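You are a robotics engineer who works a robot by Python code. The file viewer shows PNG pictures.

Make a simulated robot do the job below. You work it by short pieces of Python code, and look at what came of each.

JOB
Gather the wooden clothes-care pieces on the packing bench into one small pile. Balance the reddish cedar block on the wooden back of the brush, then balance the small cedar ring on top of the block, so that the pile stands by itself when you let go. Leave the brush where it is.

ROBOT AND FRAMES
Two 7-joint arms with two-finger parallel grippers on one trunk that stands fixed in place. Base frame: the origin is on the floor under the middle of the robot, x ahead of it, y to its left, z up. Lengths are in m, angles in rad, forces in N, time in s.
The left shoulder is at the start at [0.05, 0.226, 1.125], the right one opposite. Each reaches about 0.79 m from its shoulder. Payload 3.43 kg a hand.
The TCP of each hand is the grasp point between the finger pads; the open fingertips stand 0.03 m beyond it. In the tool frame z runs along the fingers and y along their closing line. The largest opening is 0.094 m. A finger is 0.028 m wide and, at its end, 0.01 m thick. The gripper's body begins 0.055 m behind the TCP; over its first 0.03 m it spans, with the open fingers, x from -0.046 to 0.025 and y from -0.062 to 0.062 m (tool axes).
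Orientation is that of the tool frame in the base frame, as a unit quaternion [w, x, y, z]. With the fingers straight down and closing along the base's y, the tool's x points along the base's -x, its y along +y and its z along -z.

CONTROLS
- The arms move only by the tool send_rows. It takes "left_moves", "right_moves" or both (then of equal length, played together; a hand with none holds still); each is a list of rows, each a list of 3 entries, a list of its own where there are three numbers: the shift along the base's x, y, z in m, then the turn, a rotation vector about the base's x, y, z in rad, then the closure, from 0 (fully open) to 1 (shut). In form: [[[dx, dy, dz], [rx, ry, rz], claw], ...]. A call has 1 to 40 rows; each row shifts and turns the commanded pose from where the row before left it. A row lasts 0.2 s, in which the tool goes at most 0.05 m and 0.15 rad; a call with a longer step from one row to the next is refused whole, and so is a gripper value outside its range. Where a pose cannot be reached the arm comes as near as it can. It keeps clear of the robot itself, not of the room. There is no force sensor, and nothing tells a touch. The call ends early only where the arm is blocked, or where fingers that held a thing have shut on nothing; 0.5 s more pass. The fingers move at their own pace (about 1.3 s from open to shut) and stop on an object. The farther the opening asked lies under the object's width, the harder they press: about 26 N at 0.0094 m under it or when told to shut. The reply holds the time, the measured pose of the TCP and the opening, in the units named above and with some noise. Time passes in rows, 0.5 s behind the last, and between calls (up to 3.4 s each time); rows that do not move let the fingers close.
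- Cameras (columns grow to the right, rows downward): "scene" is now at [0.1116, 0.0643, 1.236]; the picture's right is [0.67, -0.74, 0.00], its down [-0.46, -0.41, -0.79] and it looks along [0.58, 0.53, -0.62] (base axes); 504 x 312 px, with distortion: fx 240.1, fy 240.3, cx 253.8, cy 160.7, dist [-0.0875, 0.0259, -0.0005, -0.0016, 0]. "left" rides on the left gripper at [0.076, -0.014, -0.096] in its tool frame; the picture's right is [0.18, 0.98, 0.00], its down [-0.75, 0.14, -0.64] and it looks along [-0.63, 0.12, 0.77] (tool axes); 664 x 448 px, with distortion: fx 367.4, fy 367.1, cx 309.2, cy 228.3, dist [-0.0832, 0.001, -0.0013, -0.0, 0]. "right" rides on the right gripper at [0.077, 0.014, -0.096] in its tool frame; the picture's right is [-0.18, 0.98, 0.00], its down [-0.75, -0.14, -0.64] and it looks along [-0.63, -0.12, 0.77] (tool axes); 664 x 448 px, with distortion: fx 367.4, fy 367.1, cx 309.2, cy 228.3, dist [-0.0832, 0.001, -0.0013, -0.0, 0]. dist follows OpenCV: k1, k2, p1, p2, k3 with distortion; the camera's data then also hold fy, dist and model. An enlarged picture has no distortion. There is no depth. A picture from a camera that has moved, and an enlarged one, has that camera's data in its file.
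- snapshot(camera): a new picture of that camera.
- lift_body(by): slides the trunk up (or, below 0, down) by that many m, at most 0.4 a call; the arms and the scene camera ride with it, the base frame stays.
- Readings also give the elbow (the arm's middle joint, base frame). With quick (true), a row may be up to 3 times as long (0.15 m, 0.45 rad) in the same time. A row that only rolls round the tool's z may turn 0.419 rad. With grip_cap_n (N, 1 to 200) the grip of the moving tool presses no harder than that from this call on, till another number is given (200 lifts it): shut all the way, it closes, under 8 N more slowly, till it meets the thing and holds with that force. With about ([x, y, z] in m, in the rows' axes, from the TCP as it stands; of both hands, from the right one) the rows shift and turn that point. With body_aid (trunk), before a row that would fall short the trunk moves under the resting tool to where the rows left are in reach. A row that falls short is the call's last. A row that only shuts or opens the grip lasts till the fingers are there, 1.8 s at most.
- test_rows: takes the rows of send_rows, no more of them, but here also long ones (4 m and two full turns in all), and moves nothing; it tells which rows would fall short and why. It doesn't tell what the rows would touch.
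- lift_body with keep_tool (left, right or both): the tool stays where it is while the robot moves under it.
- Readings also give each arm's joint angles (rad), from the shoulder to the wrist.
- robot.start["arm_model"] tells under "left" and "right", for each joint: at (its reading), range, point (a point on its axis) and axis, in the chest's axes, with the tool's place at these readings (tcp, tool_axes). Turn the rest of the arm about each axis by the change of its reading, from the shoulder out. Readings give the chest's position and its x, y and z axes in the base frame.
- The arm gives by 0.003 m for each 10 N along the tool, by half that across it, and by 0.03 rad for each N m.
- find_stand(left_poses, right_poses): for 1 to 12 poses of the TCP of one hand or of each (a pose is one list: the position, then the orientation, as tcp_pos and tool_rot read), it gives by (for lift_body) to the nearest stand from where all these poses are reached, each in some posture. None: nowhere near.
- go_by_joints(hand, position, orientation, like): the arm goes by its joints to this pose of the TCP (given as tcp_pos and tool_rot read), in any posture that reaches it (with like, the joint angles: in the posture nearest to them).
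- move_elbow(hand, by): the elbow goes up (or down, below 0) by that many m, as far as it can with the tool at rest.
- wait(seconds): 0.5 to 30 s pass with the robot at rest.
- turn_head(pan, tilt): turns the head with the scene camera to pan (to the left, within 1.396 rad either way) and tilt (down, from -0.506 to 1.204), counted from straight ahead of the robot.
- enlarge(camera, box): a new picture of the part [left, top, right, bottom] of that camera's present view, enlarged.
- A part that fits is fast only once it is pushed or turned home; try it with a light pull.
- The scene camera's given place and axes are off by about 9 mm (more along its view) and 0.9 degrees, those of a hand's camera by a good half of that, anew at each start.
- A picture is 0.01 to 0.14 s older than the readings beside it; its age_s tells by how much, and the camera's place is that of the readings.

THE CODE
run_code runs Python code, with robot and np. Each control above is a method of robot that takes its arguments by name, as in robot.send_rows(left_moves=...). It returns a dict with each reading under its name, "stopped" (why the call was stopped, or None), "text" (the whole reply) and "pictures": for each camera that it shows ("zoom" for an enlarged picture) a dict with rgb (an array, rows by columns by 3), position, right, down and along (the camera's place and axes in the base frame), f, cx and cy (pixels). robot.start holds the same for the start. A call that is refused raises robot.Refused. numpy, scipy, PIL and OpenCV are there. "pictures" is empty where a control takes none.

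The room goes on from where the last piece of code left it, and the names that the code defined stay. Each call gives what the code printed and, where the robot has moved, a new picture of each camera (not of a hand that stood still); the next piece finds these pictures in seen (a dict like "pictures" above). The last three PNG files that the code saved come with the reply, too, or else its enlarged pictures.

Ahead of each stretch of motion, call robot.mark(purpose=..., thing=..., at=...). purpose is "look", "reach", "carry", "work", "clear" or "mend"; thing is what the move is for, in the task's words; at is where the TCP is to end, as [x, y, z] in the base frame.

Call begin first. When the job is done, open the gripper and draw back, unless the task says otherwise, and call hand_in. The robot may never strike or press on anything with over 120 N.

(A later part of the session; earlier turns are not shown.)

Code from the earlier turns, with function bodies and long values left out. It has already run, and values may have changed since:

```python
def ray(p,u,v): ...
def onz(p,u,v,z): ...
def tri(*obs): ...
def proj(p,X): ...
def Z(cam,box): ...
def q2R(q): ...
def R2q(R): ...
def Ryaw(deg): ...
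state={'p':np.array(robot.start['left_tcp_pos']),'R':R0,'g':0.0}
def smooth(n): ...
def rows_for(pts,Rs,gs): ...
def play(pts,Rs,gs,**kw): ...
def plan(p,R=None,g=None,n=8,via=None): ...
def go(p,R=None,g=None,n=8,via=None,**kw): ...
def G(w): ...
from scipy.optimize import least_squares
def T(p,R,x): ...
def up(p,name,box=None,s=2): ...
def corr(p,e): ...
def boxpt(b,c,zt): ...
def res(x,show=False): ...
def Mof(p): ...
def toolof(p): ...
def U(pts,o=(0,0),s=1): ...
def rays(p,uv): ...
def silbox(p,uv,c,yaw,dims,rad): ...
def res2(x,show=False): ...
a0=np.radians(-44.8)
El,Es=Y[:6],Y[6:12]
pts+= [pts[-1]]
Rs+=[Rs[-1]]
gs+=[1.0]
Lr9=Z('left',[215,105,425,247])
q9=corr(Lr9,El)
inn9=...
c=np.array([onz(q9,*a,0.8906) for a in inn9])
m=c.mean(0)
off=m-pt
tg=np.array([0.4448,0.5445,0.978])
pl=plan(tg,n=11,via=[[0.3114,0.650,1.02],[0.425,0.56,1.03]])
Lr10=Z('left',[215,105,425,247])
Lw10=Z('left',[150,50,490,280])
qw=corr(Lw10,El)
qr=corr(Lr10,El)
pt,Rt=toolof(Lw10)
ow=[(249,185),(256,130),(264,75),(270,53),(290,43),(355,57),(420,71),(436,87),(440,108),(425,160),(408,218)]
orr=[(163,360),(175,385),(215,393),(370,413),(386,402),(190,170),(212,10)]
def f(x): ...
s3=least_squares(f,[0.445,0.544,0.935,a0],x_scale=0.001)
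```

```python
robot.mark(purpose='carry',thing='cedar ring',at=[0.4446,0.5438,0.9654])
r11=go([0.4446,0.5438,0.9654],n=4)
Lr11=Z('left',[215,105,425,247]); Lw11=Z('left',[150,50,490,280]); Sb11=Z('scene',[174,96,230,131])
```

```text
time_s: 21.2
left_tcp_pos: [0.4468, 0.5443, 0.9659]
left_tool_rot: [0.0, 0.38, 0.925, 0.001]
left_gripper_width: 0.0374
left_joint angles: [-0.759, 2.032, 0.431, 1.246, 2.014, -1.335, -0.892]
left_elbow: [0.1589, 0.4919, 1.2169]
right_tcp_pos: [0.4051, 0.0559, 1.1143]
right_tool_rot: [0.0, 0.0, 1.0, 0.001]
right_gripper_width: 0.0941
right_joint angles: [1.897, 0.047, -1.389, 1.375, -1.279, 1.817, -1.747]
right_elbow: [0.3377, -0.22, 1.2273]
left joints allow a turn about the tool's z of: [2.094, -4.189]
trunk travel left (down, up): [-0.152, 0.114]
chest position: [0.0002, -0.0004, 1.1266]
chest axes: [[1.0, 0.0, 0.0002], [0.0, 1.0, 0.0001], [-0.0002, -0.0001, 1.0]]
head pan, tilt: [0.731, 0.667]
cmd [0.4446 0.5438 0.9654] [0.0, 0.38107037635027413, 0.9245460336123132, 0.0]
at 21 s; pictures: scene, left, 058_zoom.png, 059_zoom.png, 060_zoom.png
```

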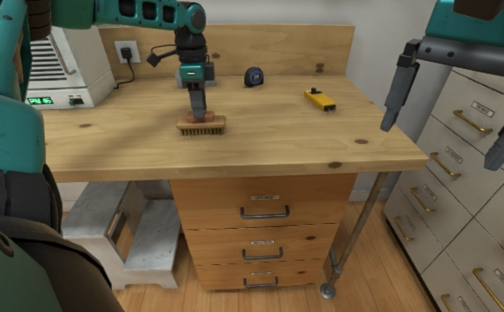

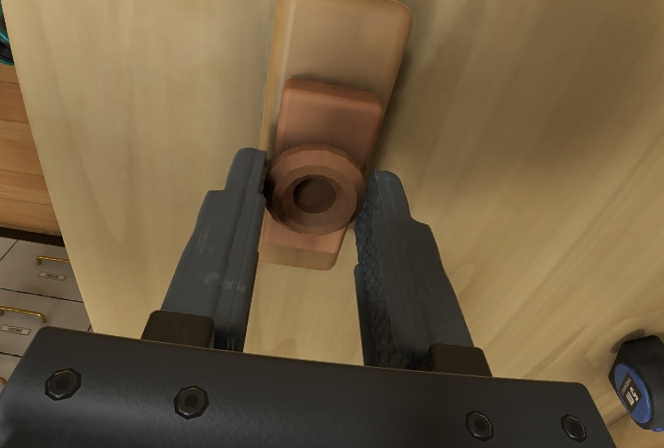

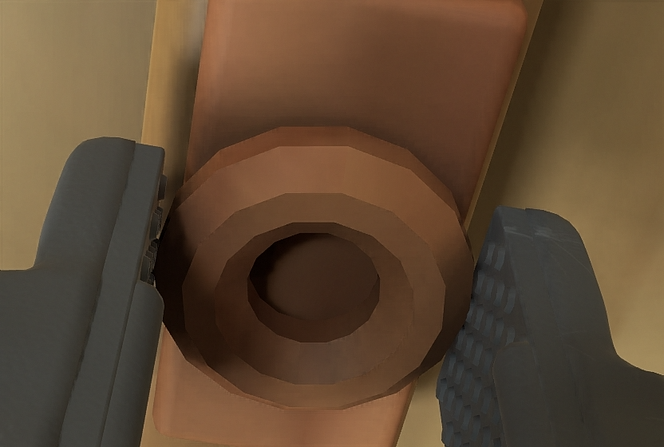

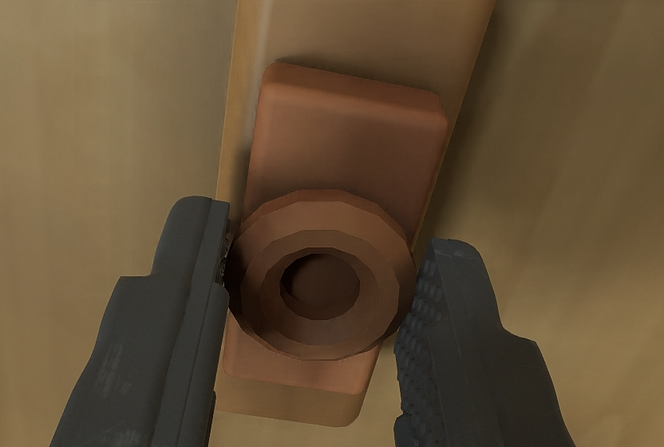

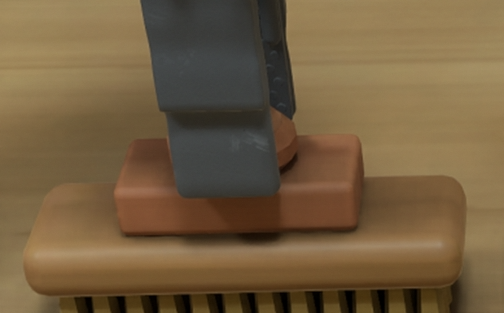

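```python
qw=corr(Lw11,El);qr=corr(Lr11,El);pt,Rt=toolof(Lw11)
ow=[(244,200),(252,140),(259,95),(266,69),(285,62),(355,76),(425,90),(443,103),(448,125),(432,180),(414,242),(224,360),(235,377),(290,386),(352,394),(368,384)]
orr=[(185,170),(208,10),(154,410),(415,385),(467,215),(520,45)]
s4=least_squares(f,[0.445,0.544,0.935,a0],x_scale=0.001);print(s4.x,np.degrees(s4.x[3]),np.round(s4.fun,2))
print('delta',s4.x[:2]-(pt+off)[:2],'tcp above block',pt[2]-s4.x[2])
```

```text
[ 0.4434  0.5447  0.9348 -0.7754] -44.428131165061814 [ 0.1   0.07 -0.12 -0.21  0.2   0.06 -0.08  0.22 -0.22 -0.17  0.14 -0.12
 -0.11  0.21  0.08 -0.05  0.08 -0.14  0.03  0.13 -0.11 -0.2 ]
delta [0.0001 0.0001] tcp above block 0.03232673750510129
at 21 s; pictures: none, as the robot has not moved
```

```python
end=[0.40,0.50,1.08]
robot.mark(purpose='clear',thing='cedar ring',at=end)
p_=state['p'].copy();pd=p_-[0,0,0.001]
state['p']=pd;state['g']=G(0.07)
pts,Rs,gs=plan(end,g=0.0,n=8,via=[[pd[0],pd[1],1.03],[pd[0],pd[1],1.06]])
state['p']=p_
r12=play([pd,pd]+pts,[state['R']]*2+Rs,[1.0,G(0.07)]+gs)
F1=Z('scene',[170,98,234,138])
robot.wait(seconds=2)
F2=Z('scene',[170,98,234,138]); F3=Z('left',[280,20,520,182])
```

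```text
time_s: 24.2
left_tcp_pos: [0.4002, 0.5004, 1.0809]
left_tool_rot: [-0.001, 0.381, 0.925, 0.002]
left_gripper_width: 0.0933
left_joint angles: [-0.321, 1.977, 0.396, 1.482, 1.946, -1.649, -0.709]
left_elbow: [0.1087, 0.4988, 1.2395]
right_tcp_pos: [0.4052, 0.0559, 1.1142]
right_tool_rot: [0.0, 0.0, 1.0, 0.001]
right_gripper_width: 0.0941
right_joint angles: [1.897, 0.047, -1.389, 1.375, -1.279, 1.817, -1.747]
right_elbow: [0.3377, -0.22, 1.2273]
left joints allow a turn about the tool's z of: [2.269, -4.014]
trunk travel left (down, up): [-0.152, 0.114]
chest position: [0.0003, -0.0003, 1.1266]
chest axes: [[1.0, 0.0, 0.0], [0.0, 1.0, 0.0], [0.0, 0.0, 1.0]]
head pan, tilt: [0.731, 0.667]
cmd [0.4  0.5  1.08] [0.0, 0.38107037635027413, 0.9245460336123132, 0.0]
at 26 s; pictures: scene, left, 063_zoom.png, 065_zoom.png, 066_zoom.png
```

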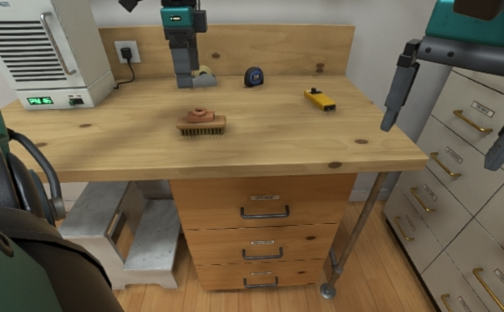

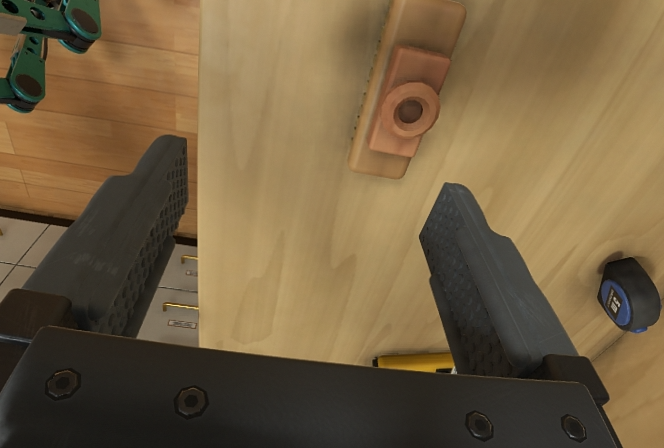

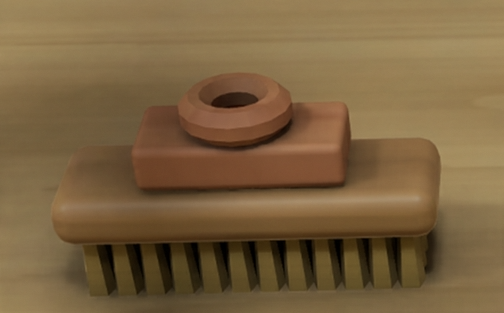

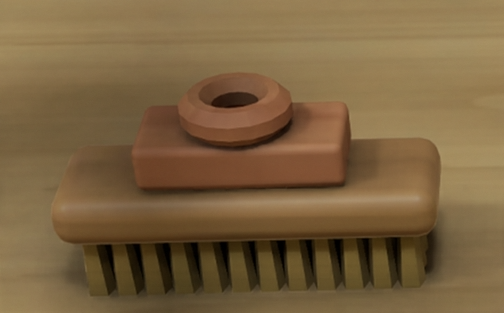

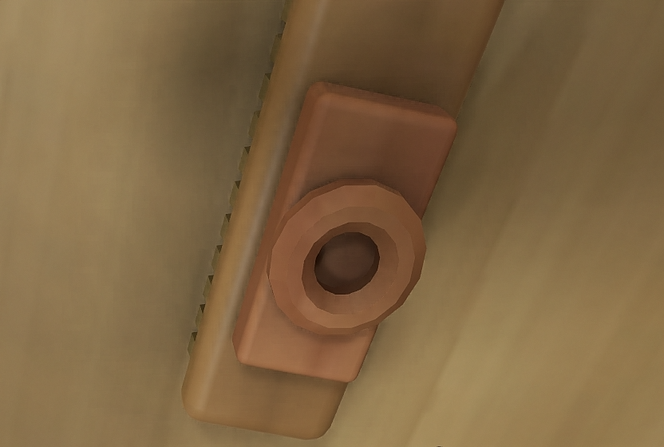

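Request:
hand_in()

```text
Handed in.
```

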